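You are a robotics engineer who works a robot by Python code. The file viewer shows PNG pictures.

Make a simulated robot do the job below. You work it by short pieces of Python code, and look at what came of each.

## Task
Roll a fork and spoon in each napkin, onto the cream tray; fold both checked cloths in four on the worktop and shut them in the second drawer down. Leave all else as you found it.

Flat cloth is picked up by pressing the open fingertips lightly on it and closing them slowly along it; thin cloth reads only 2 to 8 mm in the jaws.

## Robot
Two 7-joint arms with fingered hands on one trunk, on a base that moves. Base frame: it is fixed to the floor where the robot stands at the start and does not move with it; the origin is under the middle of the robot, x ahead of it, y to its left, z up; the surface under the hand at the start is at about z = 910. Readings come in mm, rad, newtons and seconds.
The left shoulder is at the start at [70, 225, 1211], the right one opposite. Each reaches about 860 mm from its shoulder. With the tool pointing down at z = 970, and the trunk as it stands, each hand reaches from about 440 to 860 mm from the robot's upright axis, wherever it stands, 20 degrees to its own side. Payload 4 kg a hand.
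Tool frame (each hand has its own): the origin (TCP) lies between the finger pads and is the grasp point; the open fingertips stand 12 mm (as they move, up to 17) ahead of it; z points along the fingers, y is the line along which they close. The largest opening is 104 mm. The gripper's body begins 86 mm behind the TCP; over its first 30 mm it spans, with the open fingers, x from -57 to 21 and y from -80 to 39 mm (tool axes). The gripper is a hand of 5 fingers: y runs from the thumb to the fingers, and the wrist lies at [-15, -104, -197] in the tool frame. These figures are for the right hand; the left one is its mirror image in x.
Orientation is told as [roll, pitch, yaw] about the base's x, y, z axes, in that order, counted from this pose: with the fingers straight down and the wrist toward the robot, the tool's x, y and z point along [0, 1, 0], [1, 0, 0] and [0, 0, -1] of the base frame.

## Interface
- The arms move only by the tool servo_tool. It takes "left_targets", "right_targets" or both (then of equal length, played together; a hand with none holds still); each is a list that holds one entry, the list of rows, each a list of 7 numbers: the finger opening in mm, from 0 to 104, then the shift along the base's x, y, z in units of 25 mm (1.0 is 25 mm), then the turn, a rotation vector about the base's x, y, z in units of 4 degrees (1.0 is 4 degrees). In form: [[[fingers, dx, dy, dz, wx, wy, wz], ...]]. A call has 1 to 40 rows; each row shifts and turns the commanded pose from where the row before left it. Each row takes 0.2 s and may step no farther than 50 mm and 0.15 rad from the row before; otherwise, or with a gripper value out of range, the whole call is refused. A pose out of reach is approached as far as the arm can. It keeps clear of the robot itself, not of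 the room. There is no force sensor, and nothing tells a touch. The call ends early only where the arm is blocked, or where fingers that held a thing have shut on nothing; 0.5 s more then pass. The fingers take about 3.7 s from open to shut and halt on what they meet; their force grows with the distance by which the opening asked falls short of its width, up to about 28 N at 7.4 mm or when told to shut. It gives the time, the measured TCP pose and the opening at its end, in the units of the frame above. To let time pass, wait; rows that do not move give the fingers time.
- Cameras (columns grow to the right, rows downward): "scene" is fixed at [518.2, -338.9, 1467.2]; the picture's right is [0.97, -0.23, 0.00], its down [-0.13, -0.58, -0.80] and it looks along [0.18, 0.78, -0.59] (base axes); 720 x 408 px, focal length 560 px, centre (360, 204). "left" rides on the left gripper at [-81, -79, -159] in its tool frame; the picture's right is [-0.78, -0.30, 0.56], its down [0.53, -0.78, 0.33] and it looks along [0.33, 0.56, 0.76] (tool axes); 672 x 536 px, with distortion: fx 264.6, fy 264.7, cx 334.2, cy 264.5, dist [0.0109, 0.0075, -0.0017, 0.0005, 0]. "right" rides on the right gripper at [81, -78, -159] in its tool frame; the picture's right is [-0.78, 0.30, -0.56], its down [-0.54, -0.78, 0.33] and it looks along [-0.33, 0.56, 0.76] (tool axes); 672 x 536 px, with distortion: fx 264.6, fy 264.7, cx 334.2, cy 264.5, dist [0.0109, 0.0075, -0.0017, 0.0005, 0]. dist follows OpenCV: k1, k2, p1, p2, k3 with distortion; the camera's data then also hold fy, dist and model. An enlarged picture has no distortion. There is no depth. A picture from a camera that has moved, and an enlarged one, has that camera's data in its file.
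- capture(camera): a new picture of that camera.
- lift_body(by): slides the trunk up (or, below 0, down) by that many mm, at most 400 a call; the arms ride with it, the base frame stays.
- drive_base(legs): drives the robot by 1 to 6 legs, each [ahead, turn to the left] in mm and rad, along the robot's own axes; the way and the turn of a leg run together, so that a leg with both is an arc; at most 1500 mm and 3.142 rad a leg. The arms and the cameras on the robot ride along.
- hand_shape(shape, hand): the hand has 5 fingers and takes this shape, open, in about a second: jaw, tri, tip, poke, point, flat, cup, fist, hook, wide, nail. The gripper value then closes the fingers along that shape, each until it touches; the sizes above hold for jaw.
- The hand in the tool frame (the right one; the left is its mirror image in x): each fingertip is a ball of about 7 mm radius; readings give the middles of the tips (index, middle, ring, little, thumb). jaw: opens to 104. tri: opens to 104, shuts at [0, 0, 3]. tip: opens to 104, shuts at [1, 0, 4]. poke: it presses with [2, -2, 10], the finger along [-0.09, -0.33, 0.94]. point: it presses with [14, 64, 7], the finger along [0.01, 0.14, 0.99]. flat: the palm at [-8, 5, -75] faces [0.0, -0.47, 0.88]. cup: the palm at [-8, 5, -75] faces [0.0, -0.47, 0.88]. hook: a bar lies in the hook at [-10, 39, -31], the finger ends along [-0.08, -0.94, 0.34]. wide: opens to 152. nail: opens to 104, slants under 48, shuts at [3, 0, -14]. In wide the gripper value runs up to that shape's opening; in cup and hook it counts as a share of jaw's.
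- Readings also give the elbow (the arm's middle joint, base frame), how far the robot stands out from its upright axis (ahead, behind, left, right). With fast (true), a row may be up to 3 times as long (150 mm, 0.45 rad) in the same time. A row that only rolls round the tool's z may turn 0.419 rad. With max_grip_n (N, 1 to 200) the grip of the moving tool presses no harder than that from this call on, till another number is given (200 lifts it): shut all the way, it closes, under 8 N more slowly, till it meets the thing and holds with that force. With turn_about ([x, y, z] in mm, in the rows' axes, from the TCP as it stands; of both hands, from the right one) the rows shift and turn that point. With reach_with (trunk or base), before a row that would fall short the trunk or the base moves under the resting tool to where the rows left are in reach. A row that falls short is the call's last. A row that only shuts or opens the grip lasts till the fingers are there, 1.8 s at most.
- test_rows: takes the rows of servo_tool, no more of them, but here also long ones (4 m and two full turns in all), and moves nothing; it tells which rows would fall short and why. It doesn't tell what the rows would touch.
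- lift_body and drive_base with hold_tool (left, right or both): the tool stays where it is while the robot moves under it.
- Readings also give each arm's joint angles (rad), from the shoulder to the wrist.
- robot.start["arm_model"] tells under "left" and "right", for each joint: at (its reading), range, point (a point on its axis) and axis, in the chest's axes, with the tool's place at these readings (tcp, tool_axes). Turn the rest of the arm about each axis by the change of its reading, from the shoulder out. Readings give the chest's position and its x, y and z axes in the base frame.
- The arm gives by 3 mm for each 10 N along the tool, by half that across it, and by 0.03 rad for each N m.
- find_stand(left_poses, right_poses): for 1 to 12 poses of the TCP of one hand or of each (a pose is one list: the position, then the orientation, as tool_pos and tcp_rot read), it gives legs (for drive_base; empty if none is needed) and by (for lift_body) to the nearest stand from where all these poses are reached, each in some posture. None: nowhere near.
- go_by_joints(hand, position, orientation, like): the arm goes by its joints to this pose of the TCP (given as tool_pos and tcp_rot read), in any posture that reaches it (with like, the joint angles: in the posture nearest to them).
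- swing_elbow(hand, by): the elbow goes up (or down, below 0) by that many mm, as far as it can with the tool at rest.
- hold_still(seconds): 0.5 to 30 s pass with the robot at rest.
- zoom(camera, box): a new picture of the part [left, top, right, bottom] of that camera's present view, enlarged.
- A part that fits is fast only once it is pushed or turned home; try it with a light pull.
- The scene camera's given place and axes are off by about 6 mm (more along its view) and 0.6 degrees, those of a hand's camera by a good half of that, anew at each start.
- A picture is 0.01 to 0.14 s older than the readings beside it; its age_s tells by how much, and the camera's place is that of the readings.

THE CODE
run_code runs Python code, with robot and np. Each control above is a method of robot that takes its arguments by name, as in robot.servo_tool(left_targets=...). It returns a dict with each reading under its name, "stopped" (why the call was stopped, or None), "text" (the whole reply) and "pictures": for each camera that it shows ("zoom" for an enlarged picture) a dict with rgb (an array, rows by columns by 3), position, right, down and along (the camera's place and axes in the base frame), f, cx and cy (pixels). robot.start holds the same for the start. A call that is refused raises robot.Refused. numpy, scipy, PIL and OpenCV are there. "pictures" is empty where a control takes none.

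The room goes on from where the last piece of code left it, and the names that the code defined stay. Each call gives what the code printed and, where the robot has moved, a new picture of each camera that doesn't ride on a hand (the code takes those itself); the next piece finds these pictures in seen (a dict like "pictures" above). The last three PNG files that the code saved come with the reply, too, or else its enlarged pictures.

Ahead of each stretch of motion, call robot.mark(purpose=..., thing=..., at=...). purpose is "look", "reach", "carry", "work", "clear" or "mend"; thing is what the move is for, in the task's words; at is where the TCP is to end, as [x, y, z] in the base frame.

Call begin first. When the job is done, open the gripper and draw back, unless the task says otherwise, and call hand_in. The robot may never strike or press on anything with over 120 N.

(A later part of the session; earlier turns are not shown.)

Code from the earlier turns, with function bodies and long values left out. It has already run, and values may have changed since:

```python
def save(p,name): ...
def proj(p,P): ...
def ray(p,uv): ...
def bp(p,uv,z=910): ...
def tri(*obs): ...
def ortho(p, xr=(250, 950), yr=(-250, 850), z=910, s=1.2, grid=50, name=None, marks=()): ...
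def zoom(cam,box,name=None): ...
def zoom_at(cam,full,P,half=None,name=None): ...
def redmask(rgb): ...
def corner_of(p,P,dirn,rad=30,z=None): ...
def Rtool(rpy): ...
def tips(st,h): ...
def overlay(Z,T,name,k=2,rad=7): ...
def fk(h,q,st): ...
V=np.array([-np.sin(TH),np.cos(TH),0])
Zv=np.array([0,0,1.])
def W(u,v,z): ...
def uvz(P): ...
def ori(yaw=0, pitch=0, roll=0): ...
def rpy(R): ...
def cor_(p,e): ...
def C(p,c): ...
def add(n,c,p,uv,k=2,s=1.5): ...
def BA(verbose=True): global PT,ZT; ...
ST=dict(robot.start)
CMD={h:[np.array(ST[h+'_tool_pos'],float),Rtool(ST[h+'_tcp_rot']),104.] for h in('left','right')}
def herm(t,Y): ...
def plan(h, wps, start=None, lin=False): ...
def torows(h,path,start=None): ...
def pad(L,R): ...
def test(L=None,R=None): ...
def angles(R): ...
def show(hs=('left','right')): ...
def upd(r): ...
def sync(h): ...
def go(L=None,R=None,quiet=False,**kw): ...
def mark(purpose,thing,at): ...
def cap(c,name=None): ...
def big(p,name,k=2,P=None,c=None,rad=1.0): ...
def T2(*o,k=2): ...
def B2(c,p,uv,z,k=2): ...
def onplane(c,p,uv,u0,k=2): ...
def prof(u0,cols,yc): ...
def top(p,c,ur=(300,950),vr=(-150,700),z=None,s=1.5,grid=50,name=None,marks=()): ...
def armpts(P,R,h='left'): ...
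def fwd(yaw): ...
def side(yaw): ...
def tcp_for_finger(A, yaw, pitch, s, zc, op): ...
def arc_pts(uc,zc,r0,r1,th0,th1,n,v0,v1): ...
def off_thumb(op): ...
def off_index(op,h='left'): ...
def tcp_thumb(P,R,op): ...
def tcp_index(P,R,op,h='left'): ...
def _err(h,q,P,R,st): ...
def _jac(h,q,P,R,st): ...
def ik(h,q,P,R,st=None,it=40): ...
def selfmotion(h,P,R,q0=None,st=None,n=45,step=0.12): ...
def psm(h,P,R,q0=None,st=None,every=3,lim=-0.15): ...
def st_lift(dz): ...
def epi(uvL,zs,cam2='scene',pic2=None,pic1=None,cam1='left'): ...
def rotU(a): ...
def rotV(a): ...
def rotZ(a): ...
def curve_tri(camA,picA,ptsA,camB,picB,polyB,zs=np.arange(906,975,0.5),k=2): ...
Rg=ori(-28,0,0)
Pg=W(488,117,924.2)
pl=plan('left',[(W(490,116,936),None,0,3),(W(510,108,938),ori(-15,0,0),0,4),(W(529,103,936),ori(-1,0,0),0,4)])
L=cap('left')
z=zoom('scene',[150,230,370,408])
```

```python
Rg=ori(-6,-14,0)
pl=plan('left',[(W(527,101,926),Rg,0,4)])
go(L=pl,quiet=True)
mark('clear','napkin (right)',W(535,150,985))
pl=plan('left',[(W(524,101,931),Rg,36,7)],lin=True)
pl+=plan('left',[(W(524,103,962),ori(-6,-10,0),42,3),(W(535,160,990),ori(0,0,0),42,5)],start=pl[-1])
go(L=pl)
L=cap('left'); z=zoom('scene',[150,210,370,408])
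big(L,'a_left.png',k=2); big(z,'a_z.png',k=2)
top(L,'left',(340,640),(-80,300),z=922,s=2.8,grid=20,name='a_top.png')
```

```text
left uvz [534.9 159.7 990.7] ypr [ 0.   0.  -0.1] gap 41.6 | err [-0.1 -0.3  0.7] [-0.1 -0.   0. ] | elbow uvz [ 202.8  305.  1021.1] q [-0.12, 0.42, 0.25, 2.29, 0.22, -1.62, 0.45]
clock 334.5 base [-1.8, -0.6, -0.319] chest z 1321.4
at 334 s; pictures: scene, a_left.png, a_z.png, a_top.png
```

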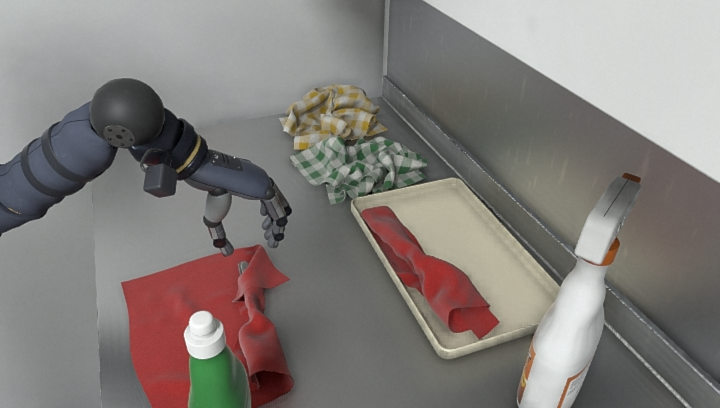

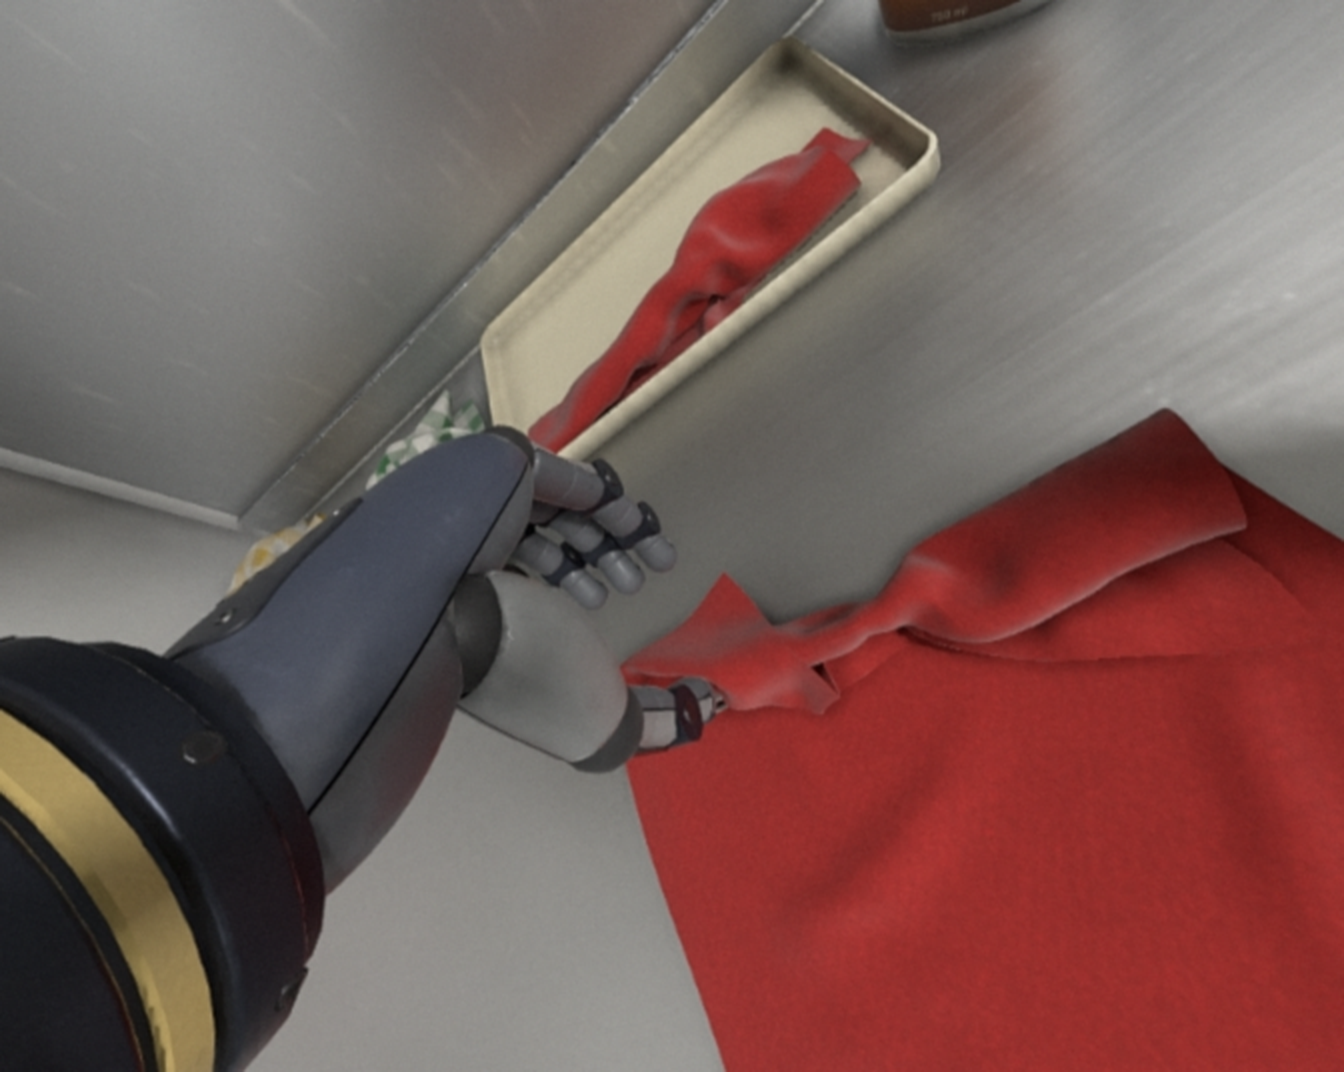

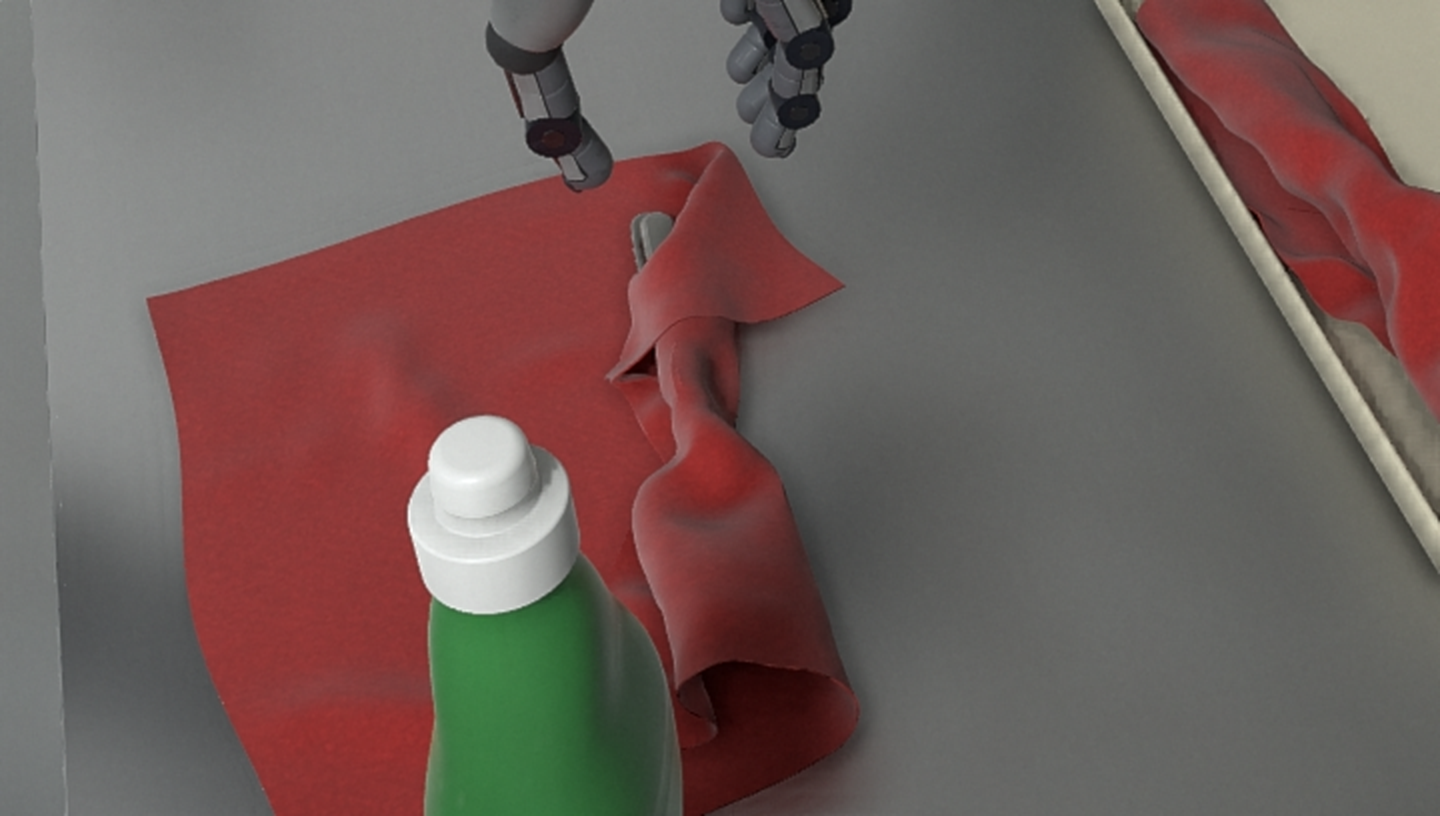

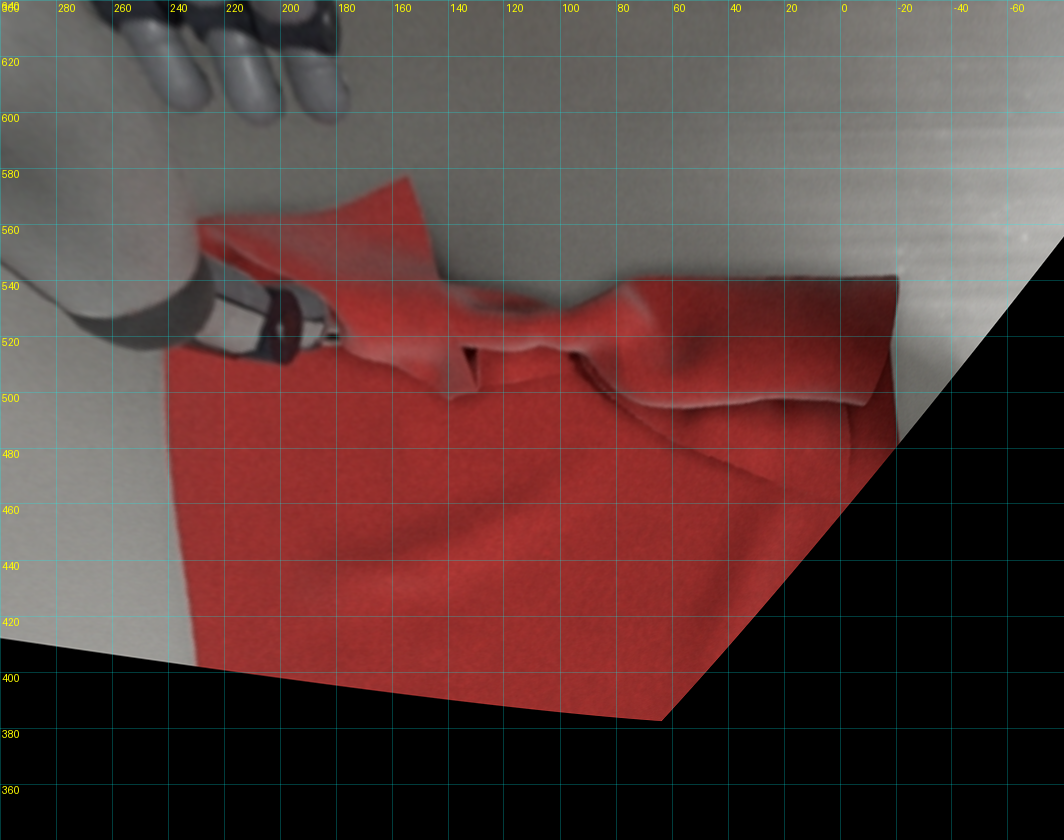

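```python
S=cap('scene')
print(B2('scene',z,(148,298),911),B2('scene',z,(177,410),911),B2('scene',z,(184,550),911),B2('scene',z,(275,815),911))
Rg=ori(-88,-8,0); op=46
Pt=W(377,209,917.0)
P1=tcp_thumb(Pt,Rg,op); print(uvz(P1),uvz(P1+Rg@off_index(op)),armpts(P1,Rg,'left'))
pl=plan('left',[(W(455,178,985),ori(-44,-4,0),44,6),(P1+Zv*22,Rg,op,7)],lin=True)
test(L=pl); psm('left',P1,Rg,every=8)
```

```text
[362.  236.1 911. ] [368.6 179.8 911. ] [367.7 120.  911. ] [385.9  17.4 911. ]
[378.1 178.7 924.3] [373.1 148.3 924.4] {'wrist': array([ 388.5,  309.6, 1104.9]), 'cam': array([ 293.6,  275.2, 1070.9])}
every row is in reach
elbow [ 105.  236. 1001.] q [-0.3  0.1  0.8  2.1  1.1 -2.  -1.4] margin 0.02 j6
elbow [  90.  396. 1087.] q [-0.7  0.5  0.6  2.1  1.4 -1.4 -1.2] margin 0.38 j4
elbow [ 164.  489. 1224.] q [-1.   1.   0.5  2.1  1.8 -0.8 -1.3] margin 0.11 j1
at 334 s; pictures: scene
```

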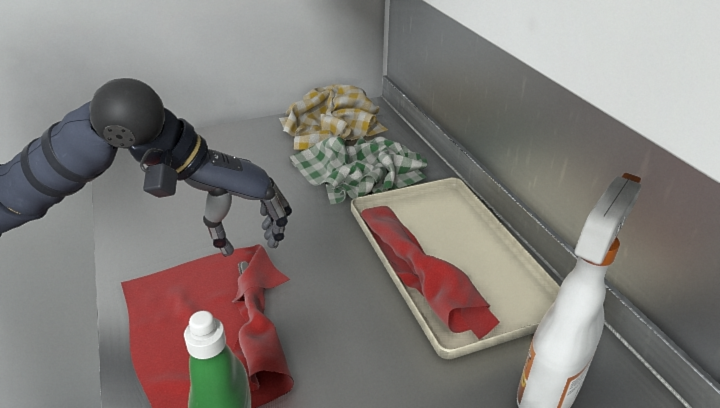

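```python
Pt=W(382,223,917.0)
P1=tcp_thumb(Pt,Rg,op)
mark('reach','napkin (right): near left corner',P1)
pl=plan('left',[(W(457,185,985),ori(-44,-4,0),44,6),(P1+Zv*22,Rg,op,7)],lin=True)
pl+=plan('left',[(P1,None,None,4)],start=pl[-1])
go(L=pl)
print(np.round([uvz(t) for t in tips(ST,'left')],1))
mark('work','napkin (right): raise a ruck at the near edge',P1-V*38)
go(L=plan('left',[(P1-V*38,None,None,7)]))
print(np.round([uvz(t) for t in tips(ST,'left')],1))
L=cap('left'); big(L,'a_left.png',k=2)
zl=zoom('left',[260,200,460,430]); big(zl,'a_zl.png',k=2)
```

```text
left uvz [382.9 192.2 926.5] ypr [-87.9  -8.    0.2] gap 45.1 | err [-0.1 -0.5  2.2] [ 0.  -0.2  0.2] | elbow uvz [ 101.8  430.6 1122. ] q [-0.75, 0.65, 0.54, 2.11, 1.56, -1.26, -1.26]
clock 338.2 base [-1.8, -0.6, -0.319] chest z 1321.5
[[378.6 161.7 926.7]
 [395.5 162.1 927.6]
 [411.8 163.4 931.1]
 [426.1 164.5 942.4]
 [383.2 222.5 919.4]]
left uvz [383.5 154.7 926.4] ypr [-87.9  -7.9   0.2] gap 45.8 | err [ 0.5 -0.1  2.1] [ 0.1 -0.2  0.2] | elbow uvz [ 115.2  424.9 1111. ] q [-0.68, 0.66, 0.43, 2.16, 1.47, -1.22, -1.14]
clock 340.0 base [-1.8, -0.6, -0.319] chest z 1321.4
[[379.2 124.1 926.6]
 [396.1 124.6 927.4]
 [412.4 125.8 930.9]
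 [426.7 126.9 942.2]
 [382.7 184.2 918.8]]
at 341 s; pictures: scene, a_left.png, a_zl.png
```

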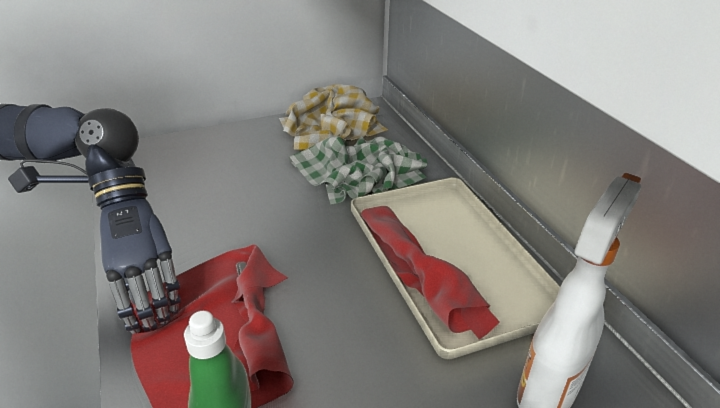

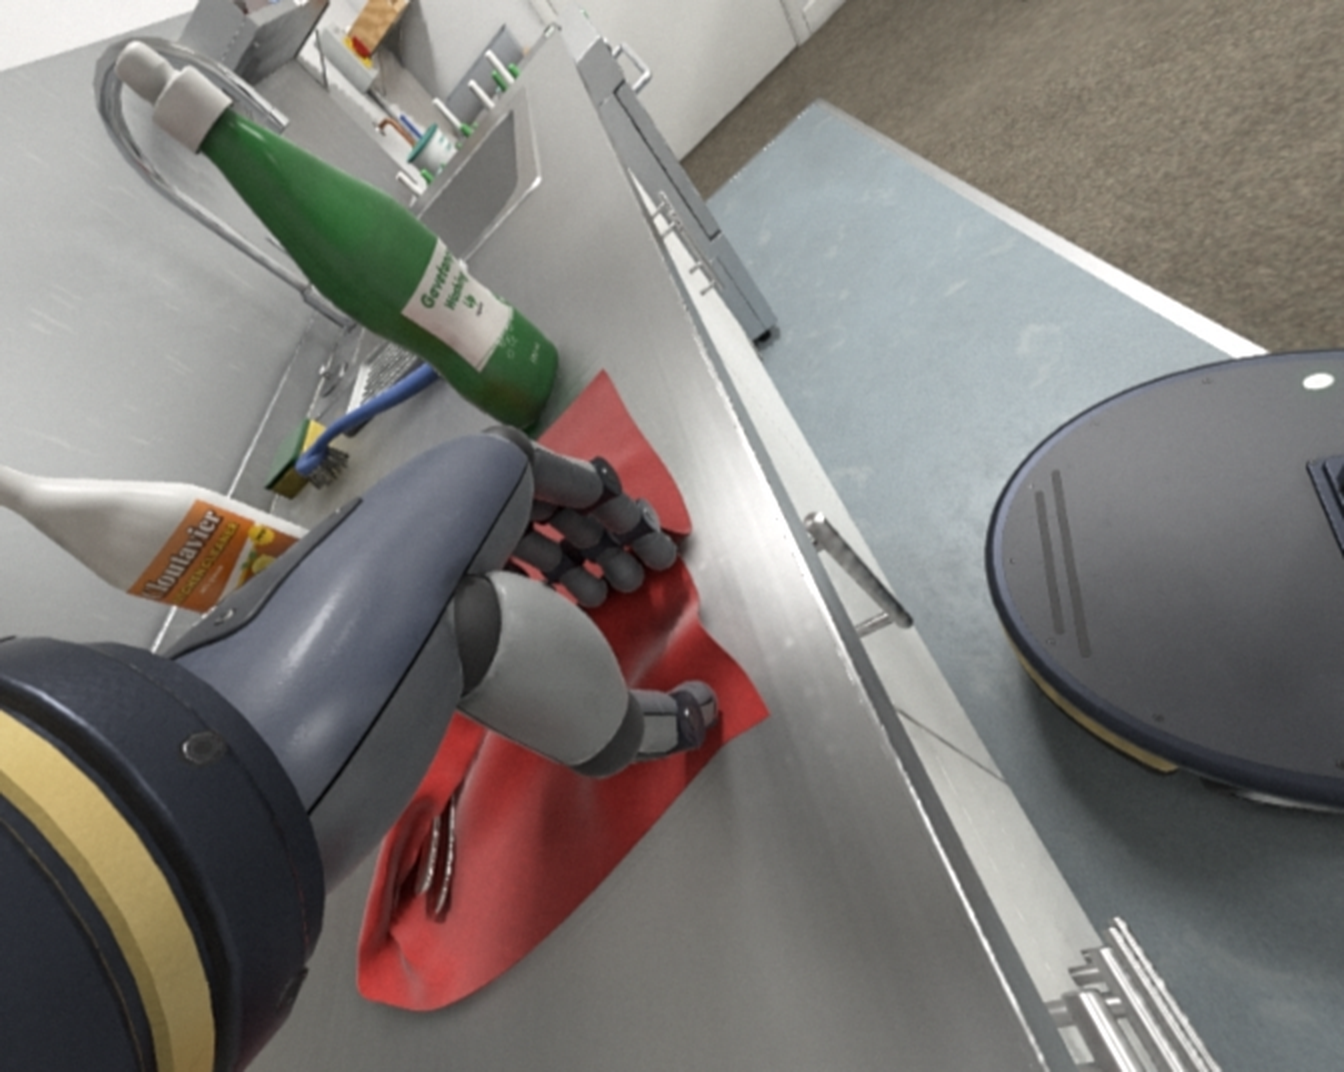

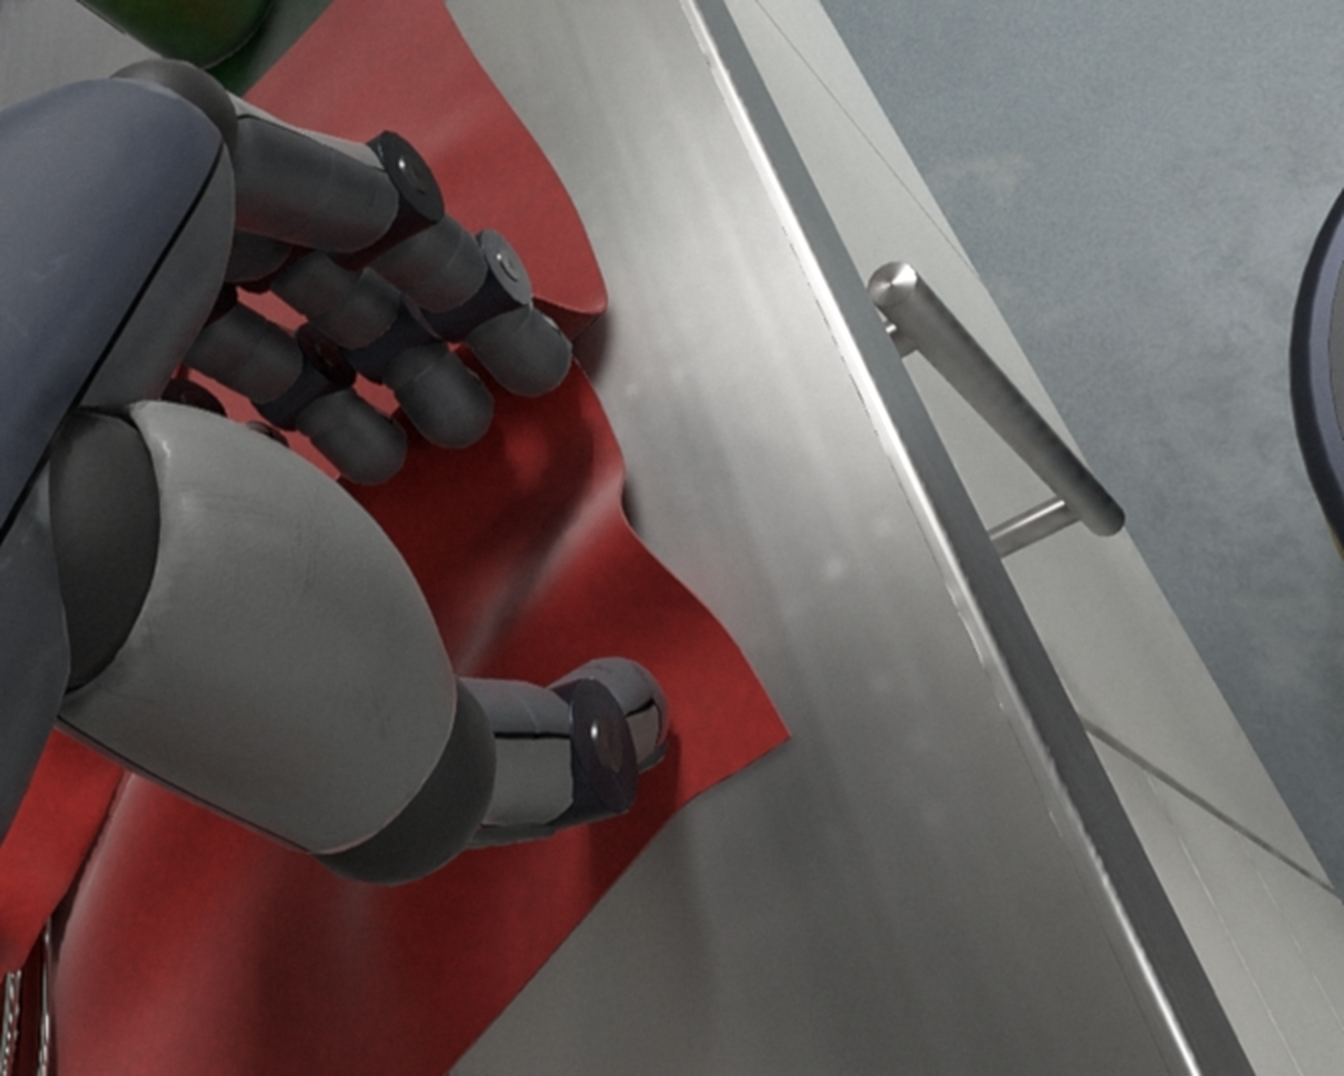

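```python
mark('reach','napkin (right): pinch the near left corner',W(383,176,924))
Pt=W(382,185,917.3)
pl=[]
for t in (0.35,0.7,1.0):
    Rr=ori(-88,-8+8.6*t,0); pl.append((tcp_thumb(Pt,Rr,46),Rr,46))
Rg=Rr; pl.append(pl[-1])
for o,dz in ((42,0),(38,0),(34,0),(30,0),(26,0),(22,0),(18,0),(14,0.2),(10,0.4),(6,0.6)):
    pl.append((tcp_thumb(Pt+Zv*dz,Rg,o),Rg,o))
Pe=tcp_thumb(Pt+Zv*1.2,Rg,4)
pl+=[(Pe,Rg,0),(Pe,Rg,0),(Pe+Zv*2,Rg,0)]
go(L=pl,max_grip_n=12)
print(np.round([uvz(t) for t in tips(ST,'left')],1),ST['left_fingertips'])
zl=zoom('left',[260,200,460,430]); big(zl,'a_zl.png',k=2)
```

```text
left uvz [382.7 175.  923.7] ypr [-88.    0.5  -0.3] gap 6.9 | err [0.3 0.  0.3] [-0.1  0.3  0. ] | elbow uvz [ 127.8  437.4 1125. ] q [-0.7, 0.73, 0.42, 2.2, 1.35, -1.25, -1.03]
clock 344.8 base [-1.8, -0.6, -0.319] chest z 1321.4
[[377.7 163.  919.7]
 [393.8 166.1 920.8]
 [410.7 169.1 923.8]
 [425.3 167.9 935. ]
 [381.2 177.2 923.7]] [[-5.4, 11.9, 3.9], [10.8, 9.3, 2.8], [27.8, 6.9, -0.3], [42.3, 8.5, -11.6], [-1.4, -2.2, 0.0]]
at 345 s; pictures: scene, a_zl.png
```

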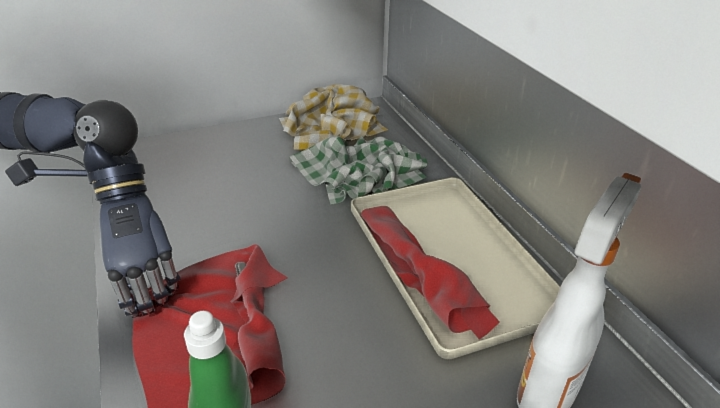

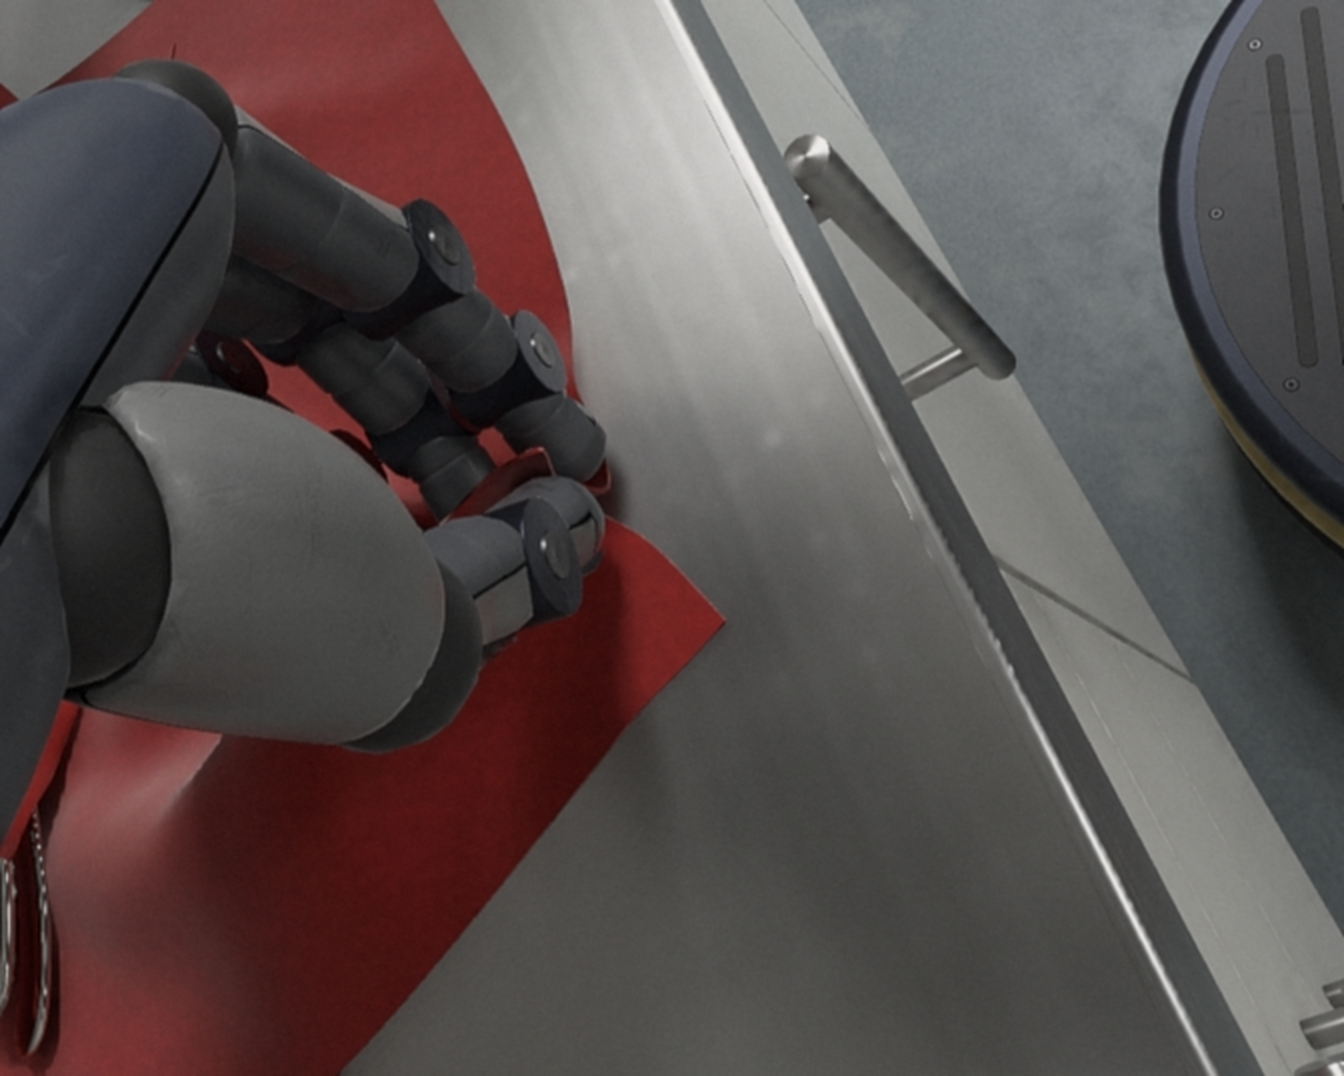

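```python
R0=CMD['left'][1]
pts=arc_pts(513,923.7,128,112,0,172,18,176,184)
pl=[(p,rotV(12*((i+1)/18)**2)@R0,0) for i,p in enumerate(pts)]
print(np.round([uvz(p) for p in pts[::3]]),uvz(pts[-1]))
mark('work','napkin (right): wrap the near left corner over the bundle',pts[-1])
go(L=pl)
L=cap('left'); z=zoom('scene',[150,190,400,408])
big(L,'a_left.png',k=2); big(z,'a_z.png',k=2)
top(L,'left',(380,700),(-80,300),z=922,s=2.8,grid=20,name='a_top.png')
```

```text
[[ 388.  176.  945.]
 [ 415.  178. 1001.]
 [ 465.  179. 1036.]
 [ 525.  180. 1042.]
 [ 578.  182. 1020.]
 [ 614.  183.  976.]] [623.9 184.  939.3]
left uvz [624.1 183.7 939.6] ypr [-88.1   0.9 -11.9] gap 2.3 | err [ 0.2 -0.3  0.3] [-0.1 -0.1  0.1] | elbow uvz [ 373.4  355.  1147. ] q [0.5, 0.9, -0.31, 1.13, 1.59, -1.54, -1.21]
clock 349.3 base [-1.8, -0.6, -0.319] chest z 1321.4
at 349 s; pictures: scene, a_left.png, a_z.png, a_top.png
```

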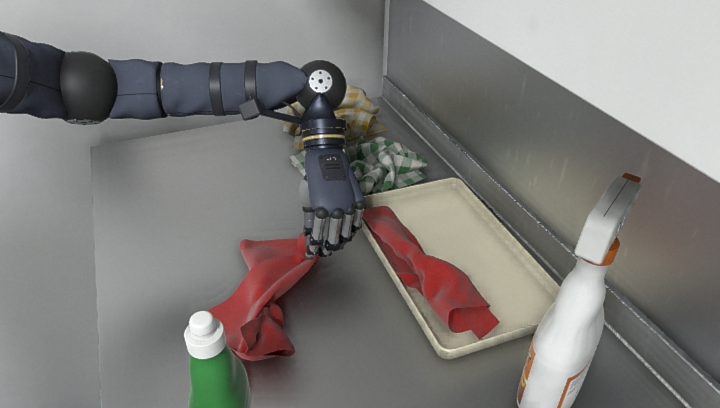

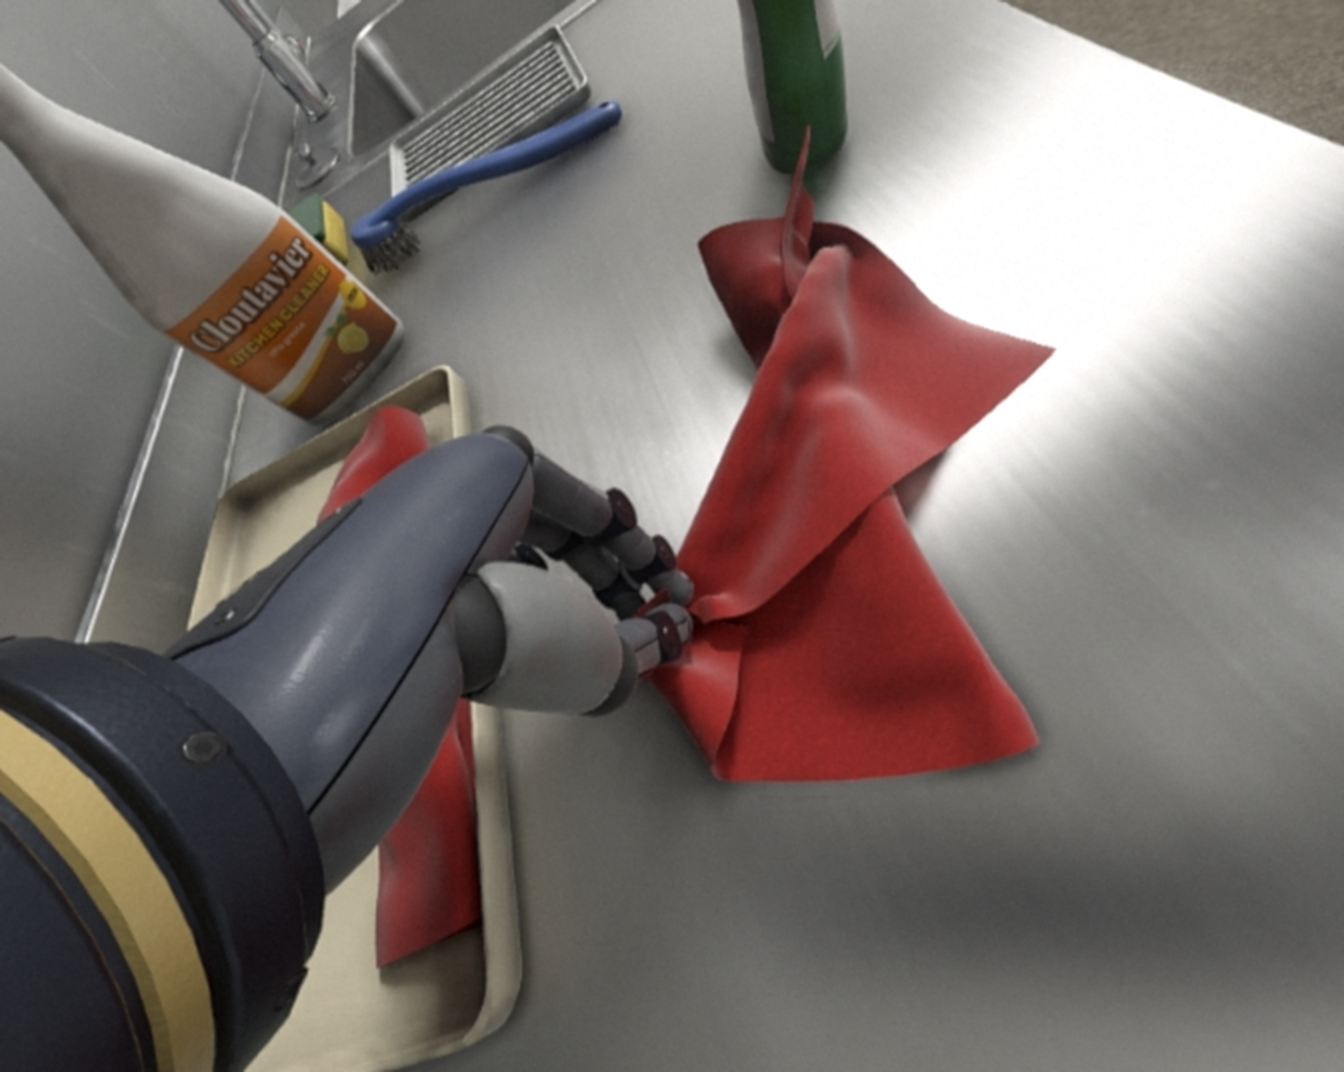

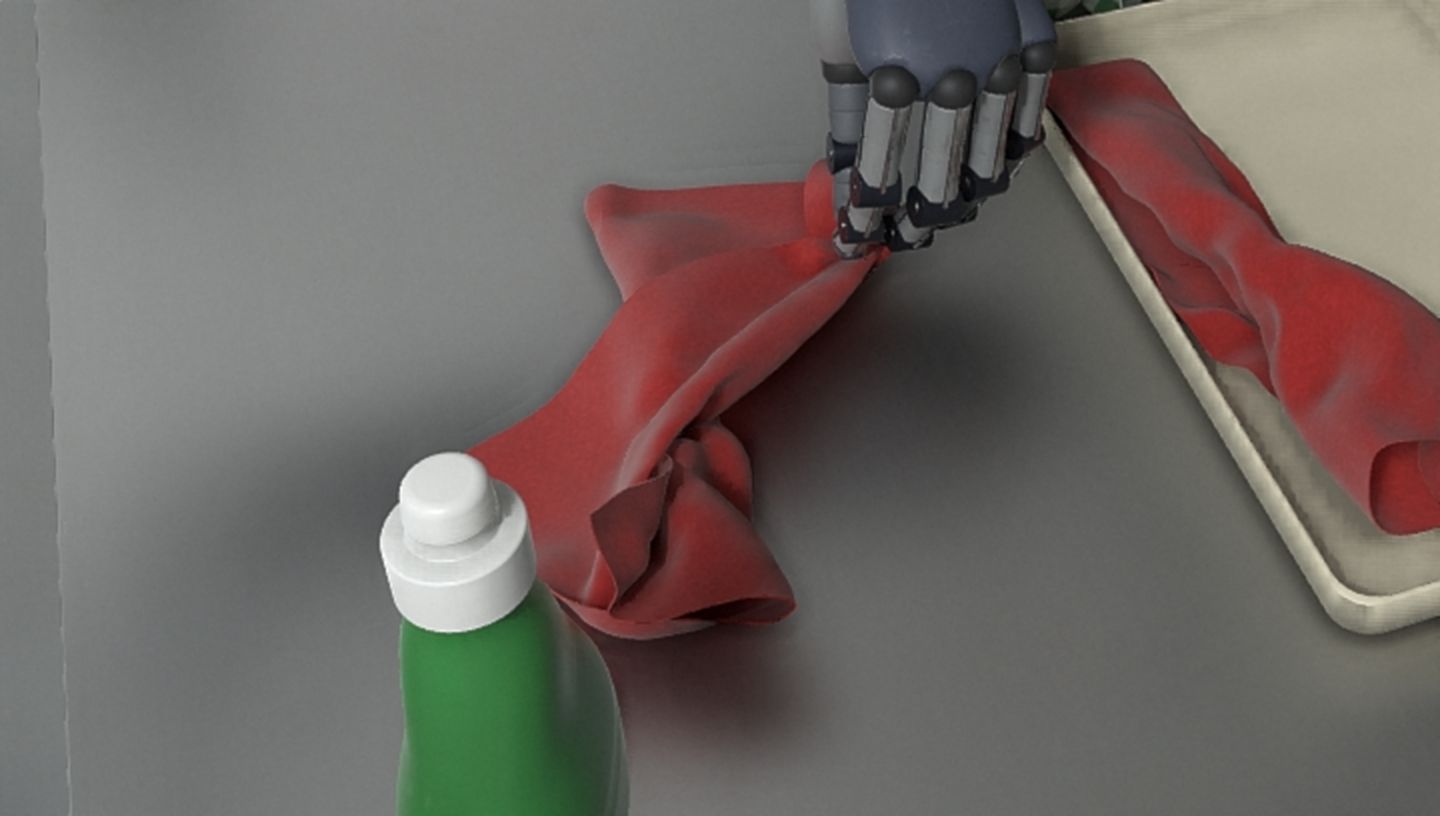

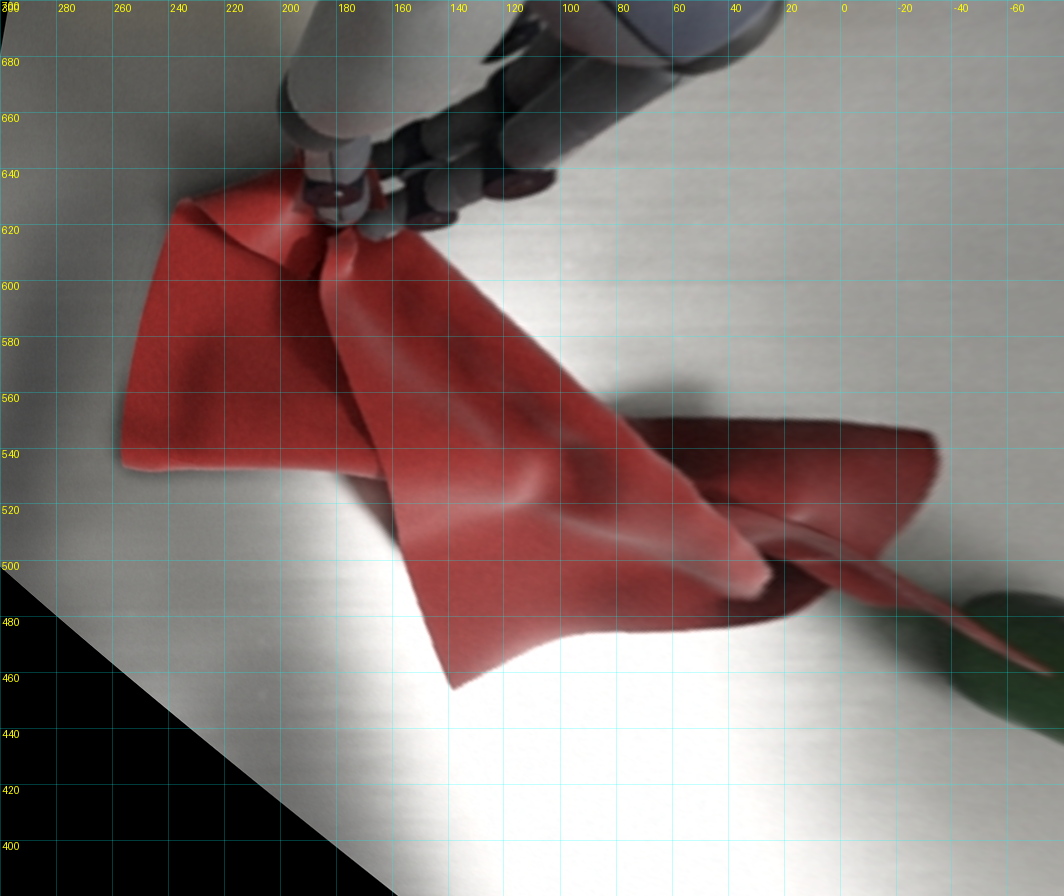

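```python
mark('clear','napkin (right)',W(490,150,995))
R0=CMD['left'][1]
pl=plan('left',[(W(626,186,931),rotV(4)@ori(-88,0,0),0,2),(W(628,190,931),None,26,5)],lin=True)
pl+=plan('left',[(W(626,190,962),ori(-86,0,0),32,3),(W(560,175,1000),ori(-80,0,0),36,4),(W(490,150,990),ori(-72,0,0),40,4)],start=pl[-1])
go(L=pl)
L=cap('left'); z=zoom('scene',[150,190,400,408])
big(L,'a_left.png',k=2); big(z,'a_z.png',k=2)
top(L,'left',(380,700),(-80,300),z=915,s=2.8,grid=20,name='a_top.png')
```

```text
left uvz [490.1 149.8 991. ] ypr [-72.   -0.1   0. ] gap 40.7 | err [ 0.1 -0.2  1. ] [-0.1 -0.  -0. ] | elbow uvz [ 242.   462.3 1184. ] q [-0.47, 1.1, 0.31, 2.12, 1.42, -1.04, -0.55]
clock 353.6 base [-1.8, -0.6, -0.319] chest z 1321.3
at 354 s; pictures: scene, a_left.png, a_z.png, a_top.png
```

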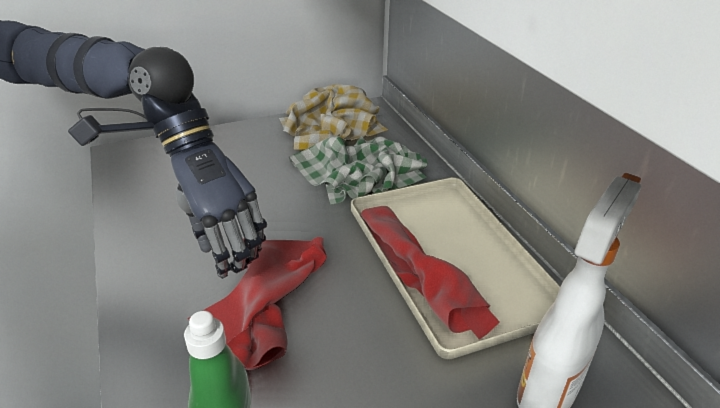

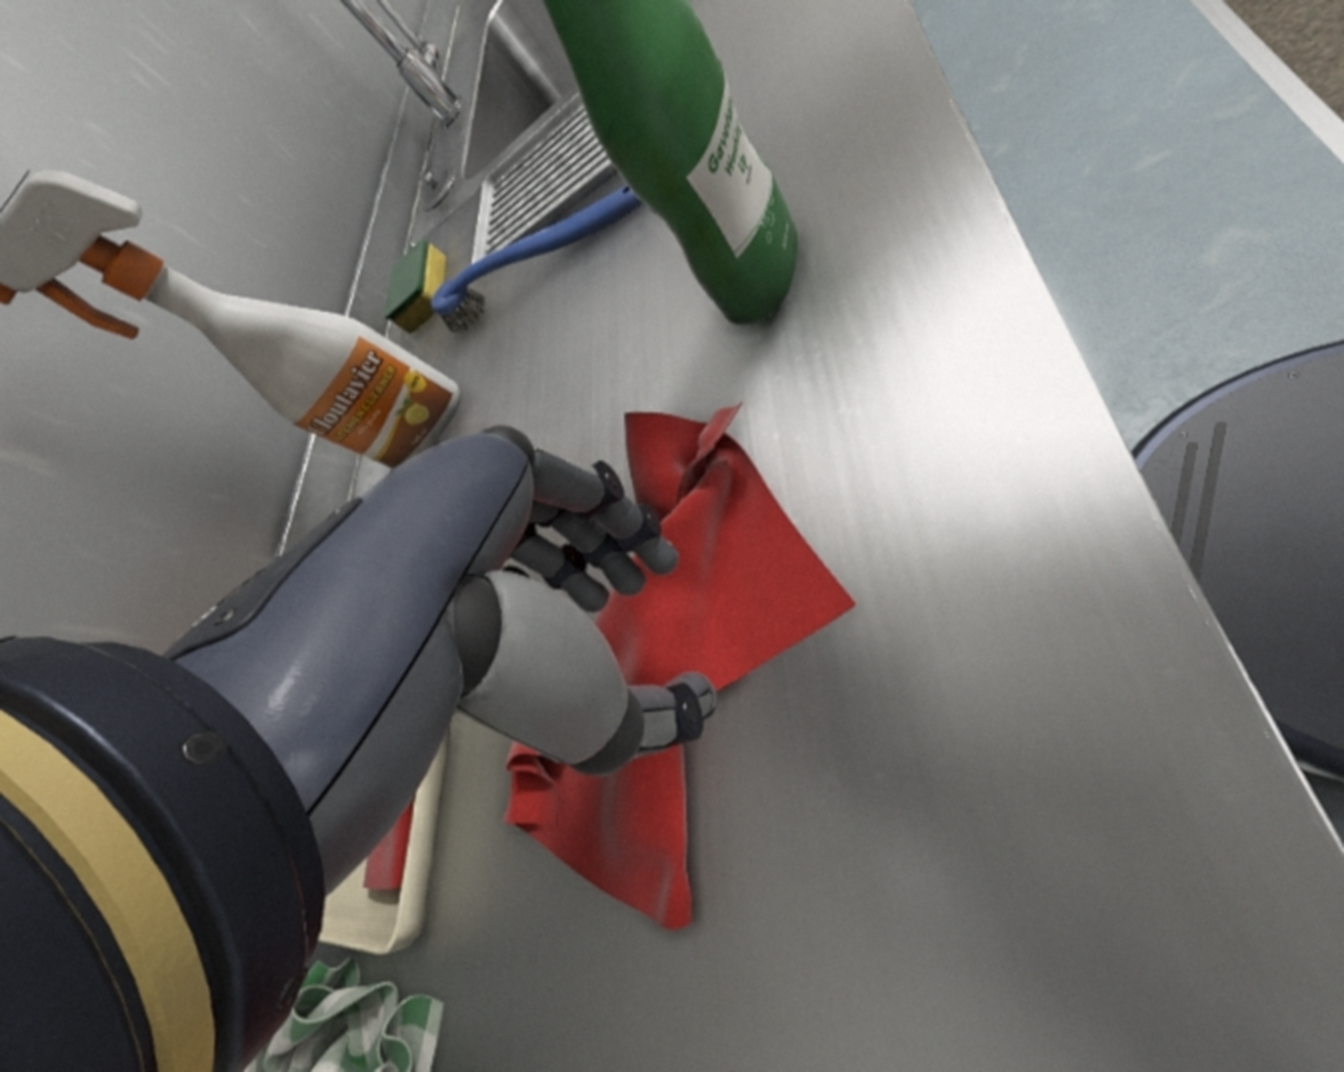

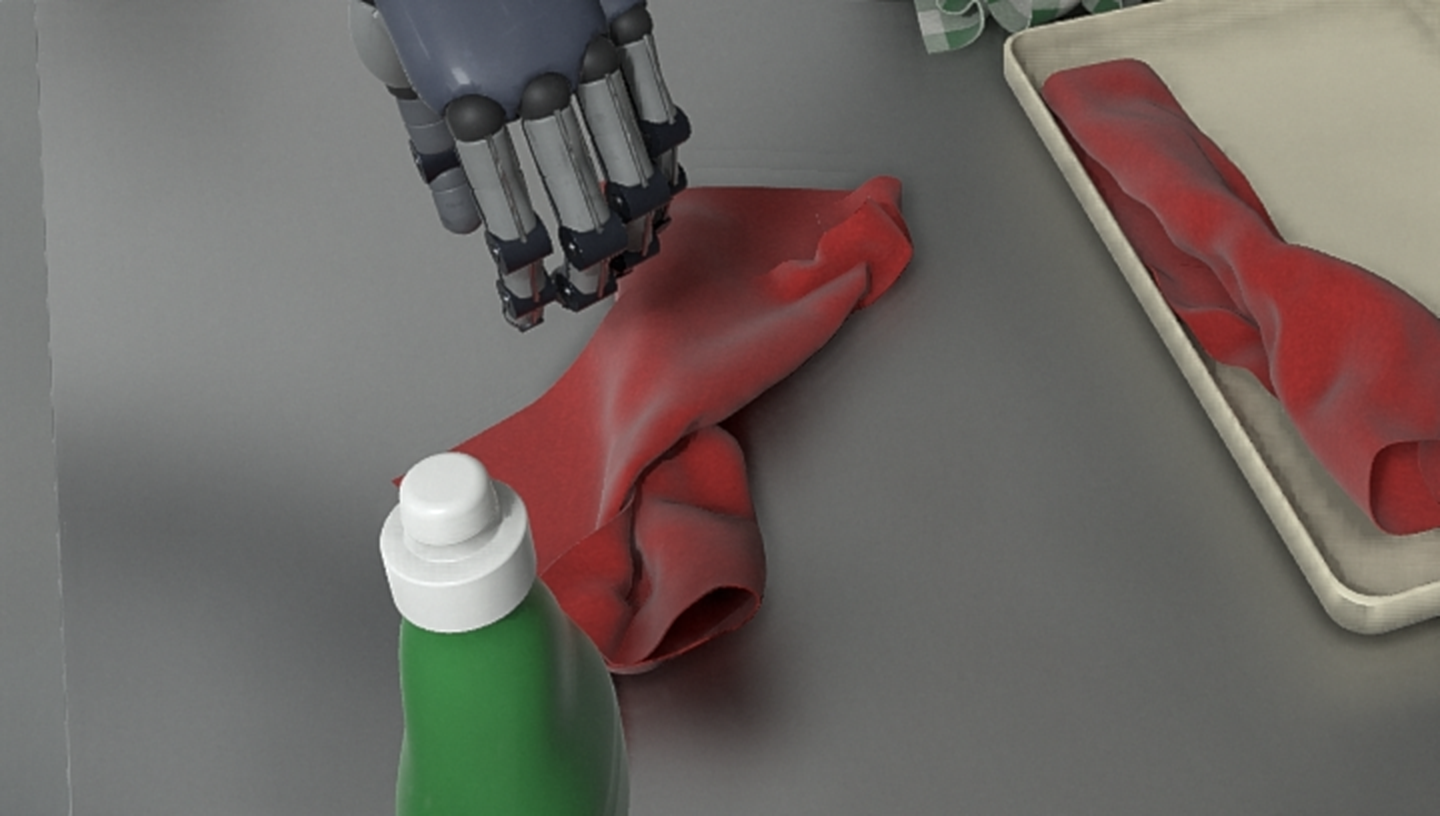

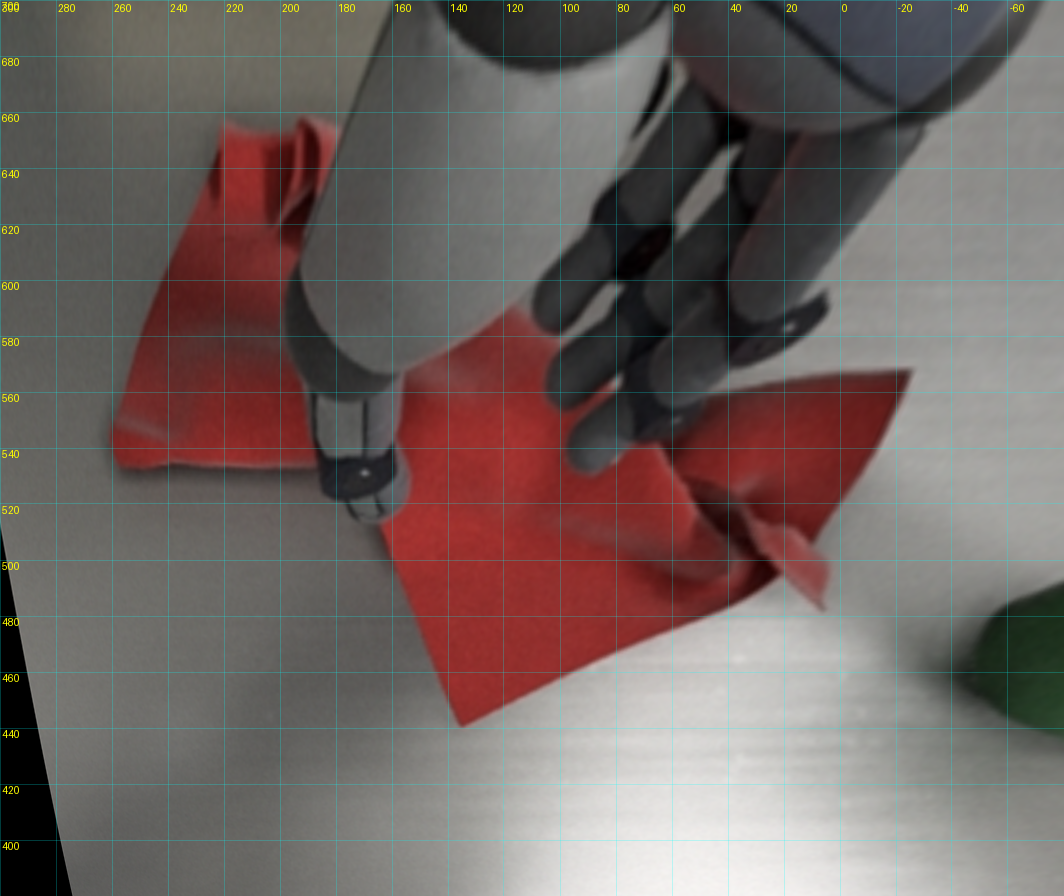

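```python
def flat_pinch_rows(Pt,Rg,op,h='left',step=4):
    pl=[(tcp_thumb(Pt,Rg,op),Rg,op)]
    o=op
    while o>8:
        o-=step; dz=0 if o>15 else (16-o)*0.06
        pl.append((tcp_thumb(Pt+Zv*dz,Rg,o),Rg,o))
    Pe=tcp_thumb(Pt+Zv*1.2,Rg,4)
    return pl+[(Pe,Rg,0),(Pe,Rg,0),(Pe+Zv*2,Rg,0)]
Rg=ori(16,0.6,0); op=42
Pt=W(452,123,917.2)
P1=tcp_thumb(Pt,Rg,op); print(uvz(P1+Rg@off_index(op)),armpts(P1,Rg,'left'))
pl=plan('left',[(P1+Zv*32,Rg,op,13)],lin=True)
pl+=plan('left',[(P1,None,None,4)],start=pl[-1])
print(test(L=pl)['text'][:60])
mark('reach','napkin (right): near right corner',P1)
go(L=pl)
print(np.round([uvz(t) for t in tips(ST,'left')],1),ST['left_fingertips'])
zl=zoom('left',[260,200,460,430]); big(zl,'a_zl.png',k=2)
```

```text
[508.4 132.9 915.5] {'wrist': array([ 377.8,  117.3, 1118. ]), 'cam': array([ 428.9,   32.1, 1079.7])}
every row is in reach
every row is in reach
left fingertips at the last pose, as n
left uvz [480.6 131.2 922.1] ypr [16.1  0.2 -0.1] gap 42.8 | err [0.7 0.2 2.2] [ 0.  -0.4  0.1] | elbow uvz [ 166.1  325.7 1028. ] q [-0.26, 0.44, -0.08, 2.29, -0.13, -1.59, 0.98]
clock 357.3 base [-1.8, -0.6, -0.319] chest z 1321.0
[[509.  132.7 917.7]
 [503.7 149.3 918.2]
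 [499.7 166.2 921.8]
 [498.2 179.5 933.5]
 [454.3 122.9 920.1]] [[-6.4, 27.7, 4.3], [11.0, 27.2, 3.8], [28.3, 28.0, 0.1], [41.5, 30.2, -11.6], [-0.7, -27.6, 2.1]]
at 357 s; pictures: scene, a_zl.png
```

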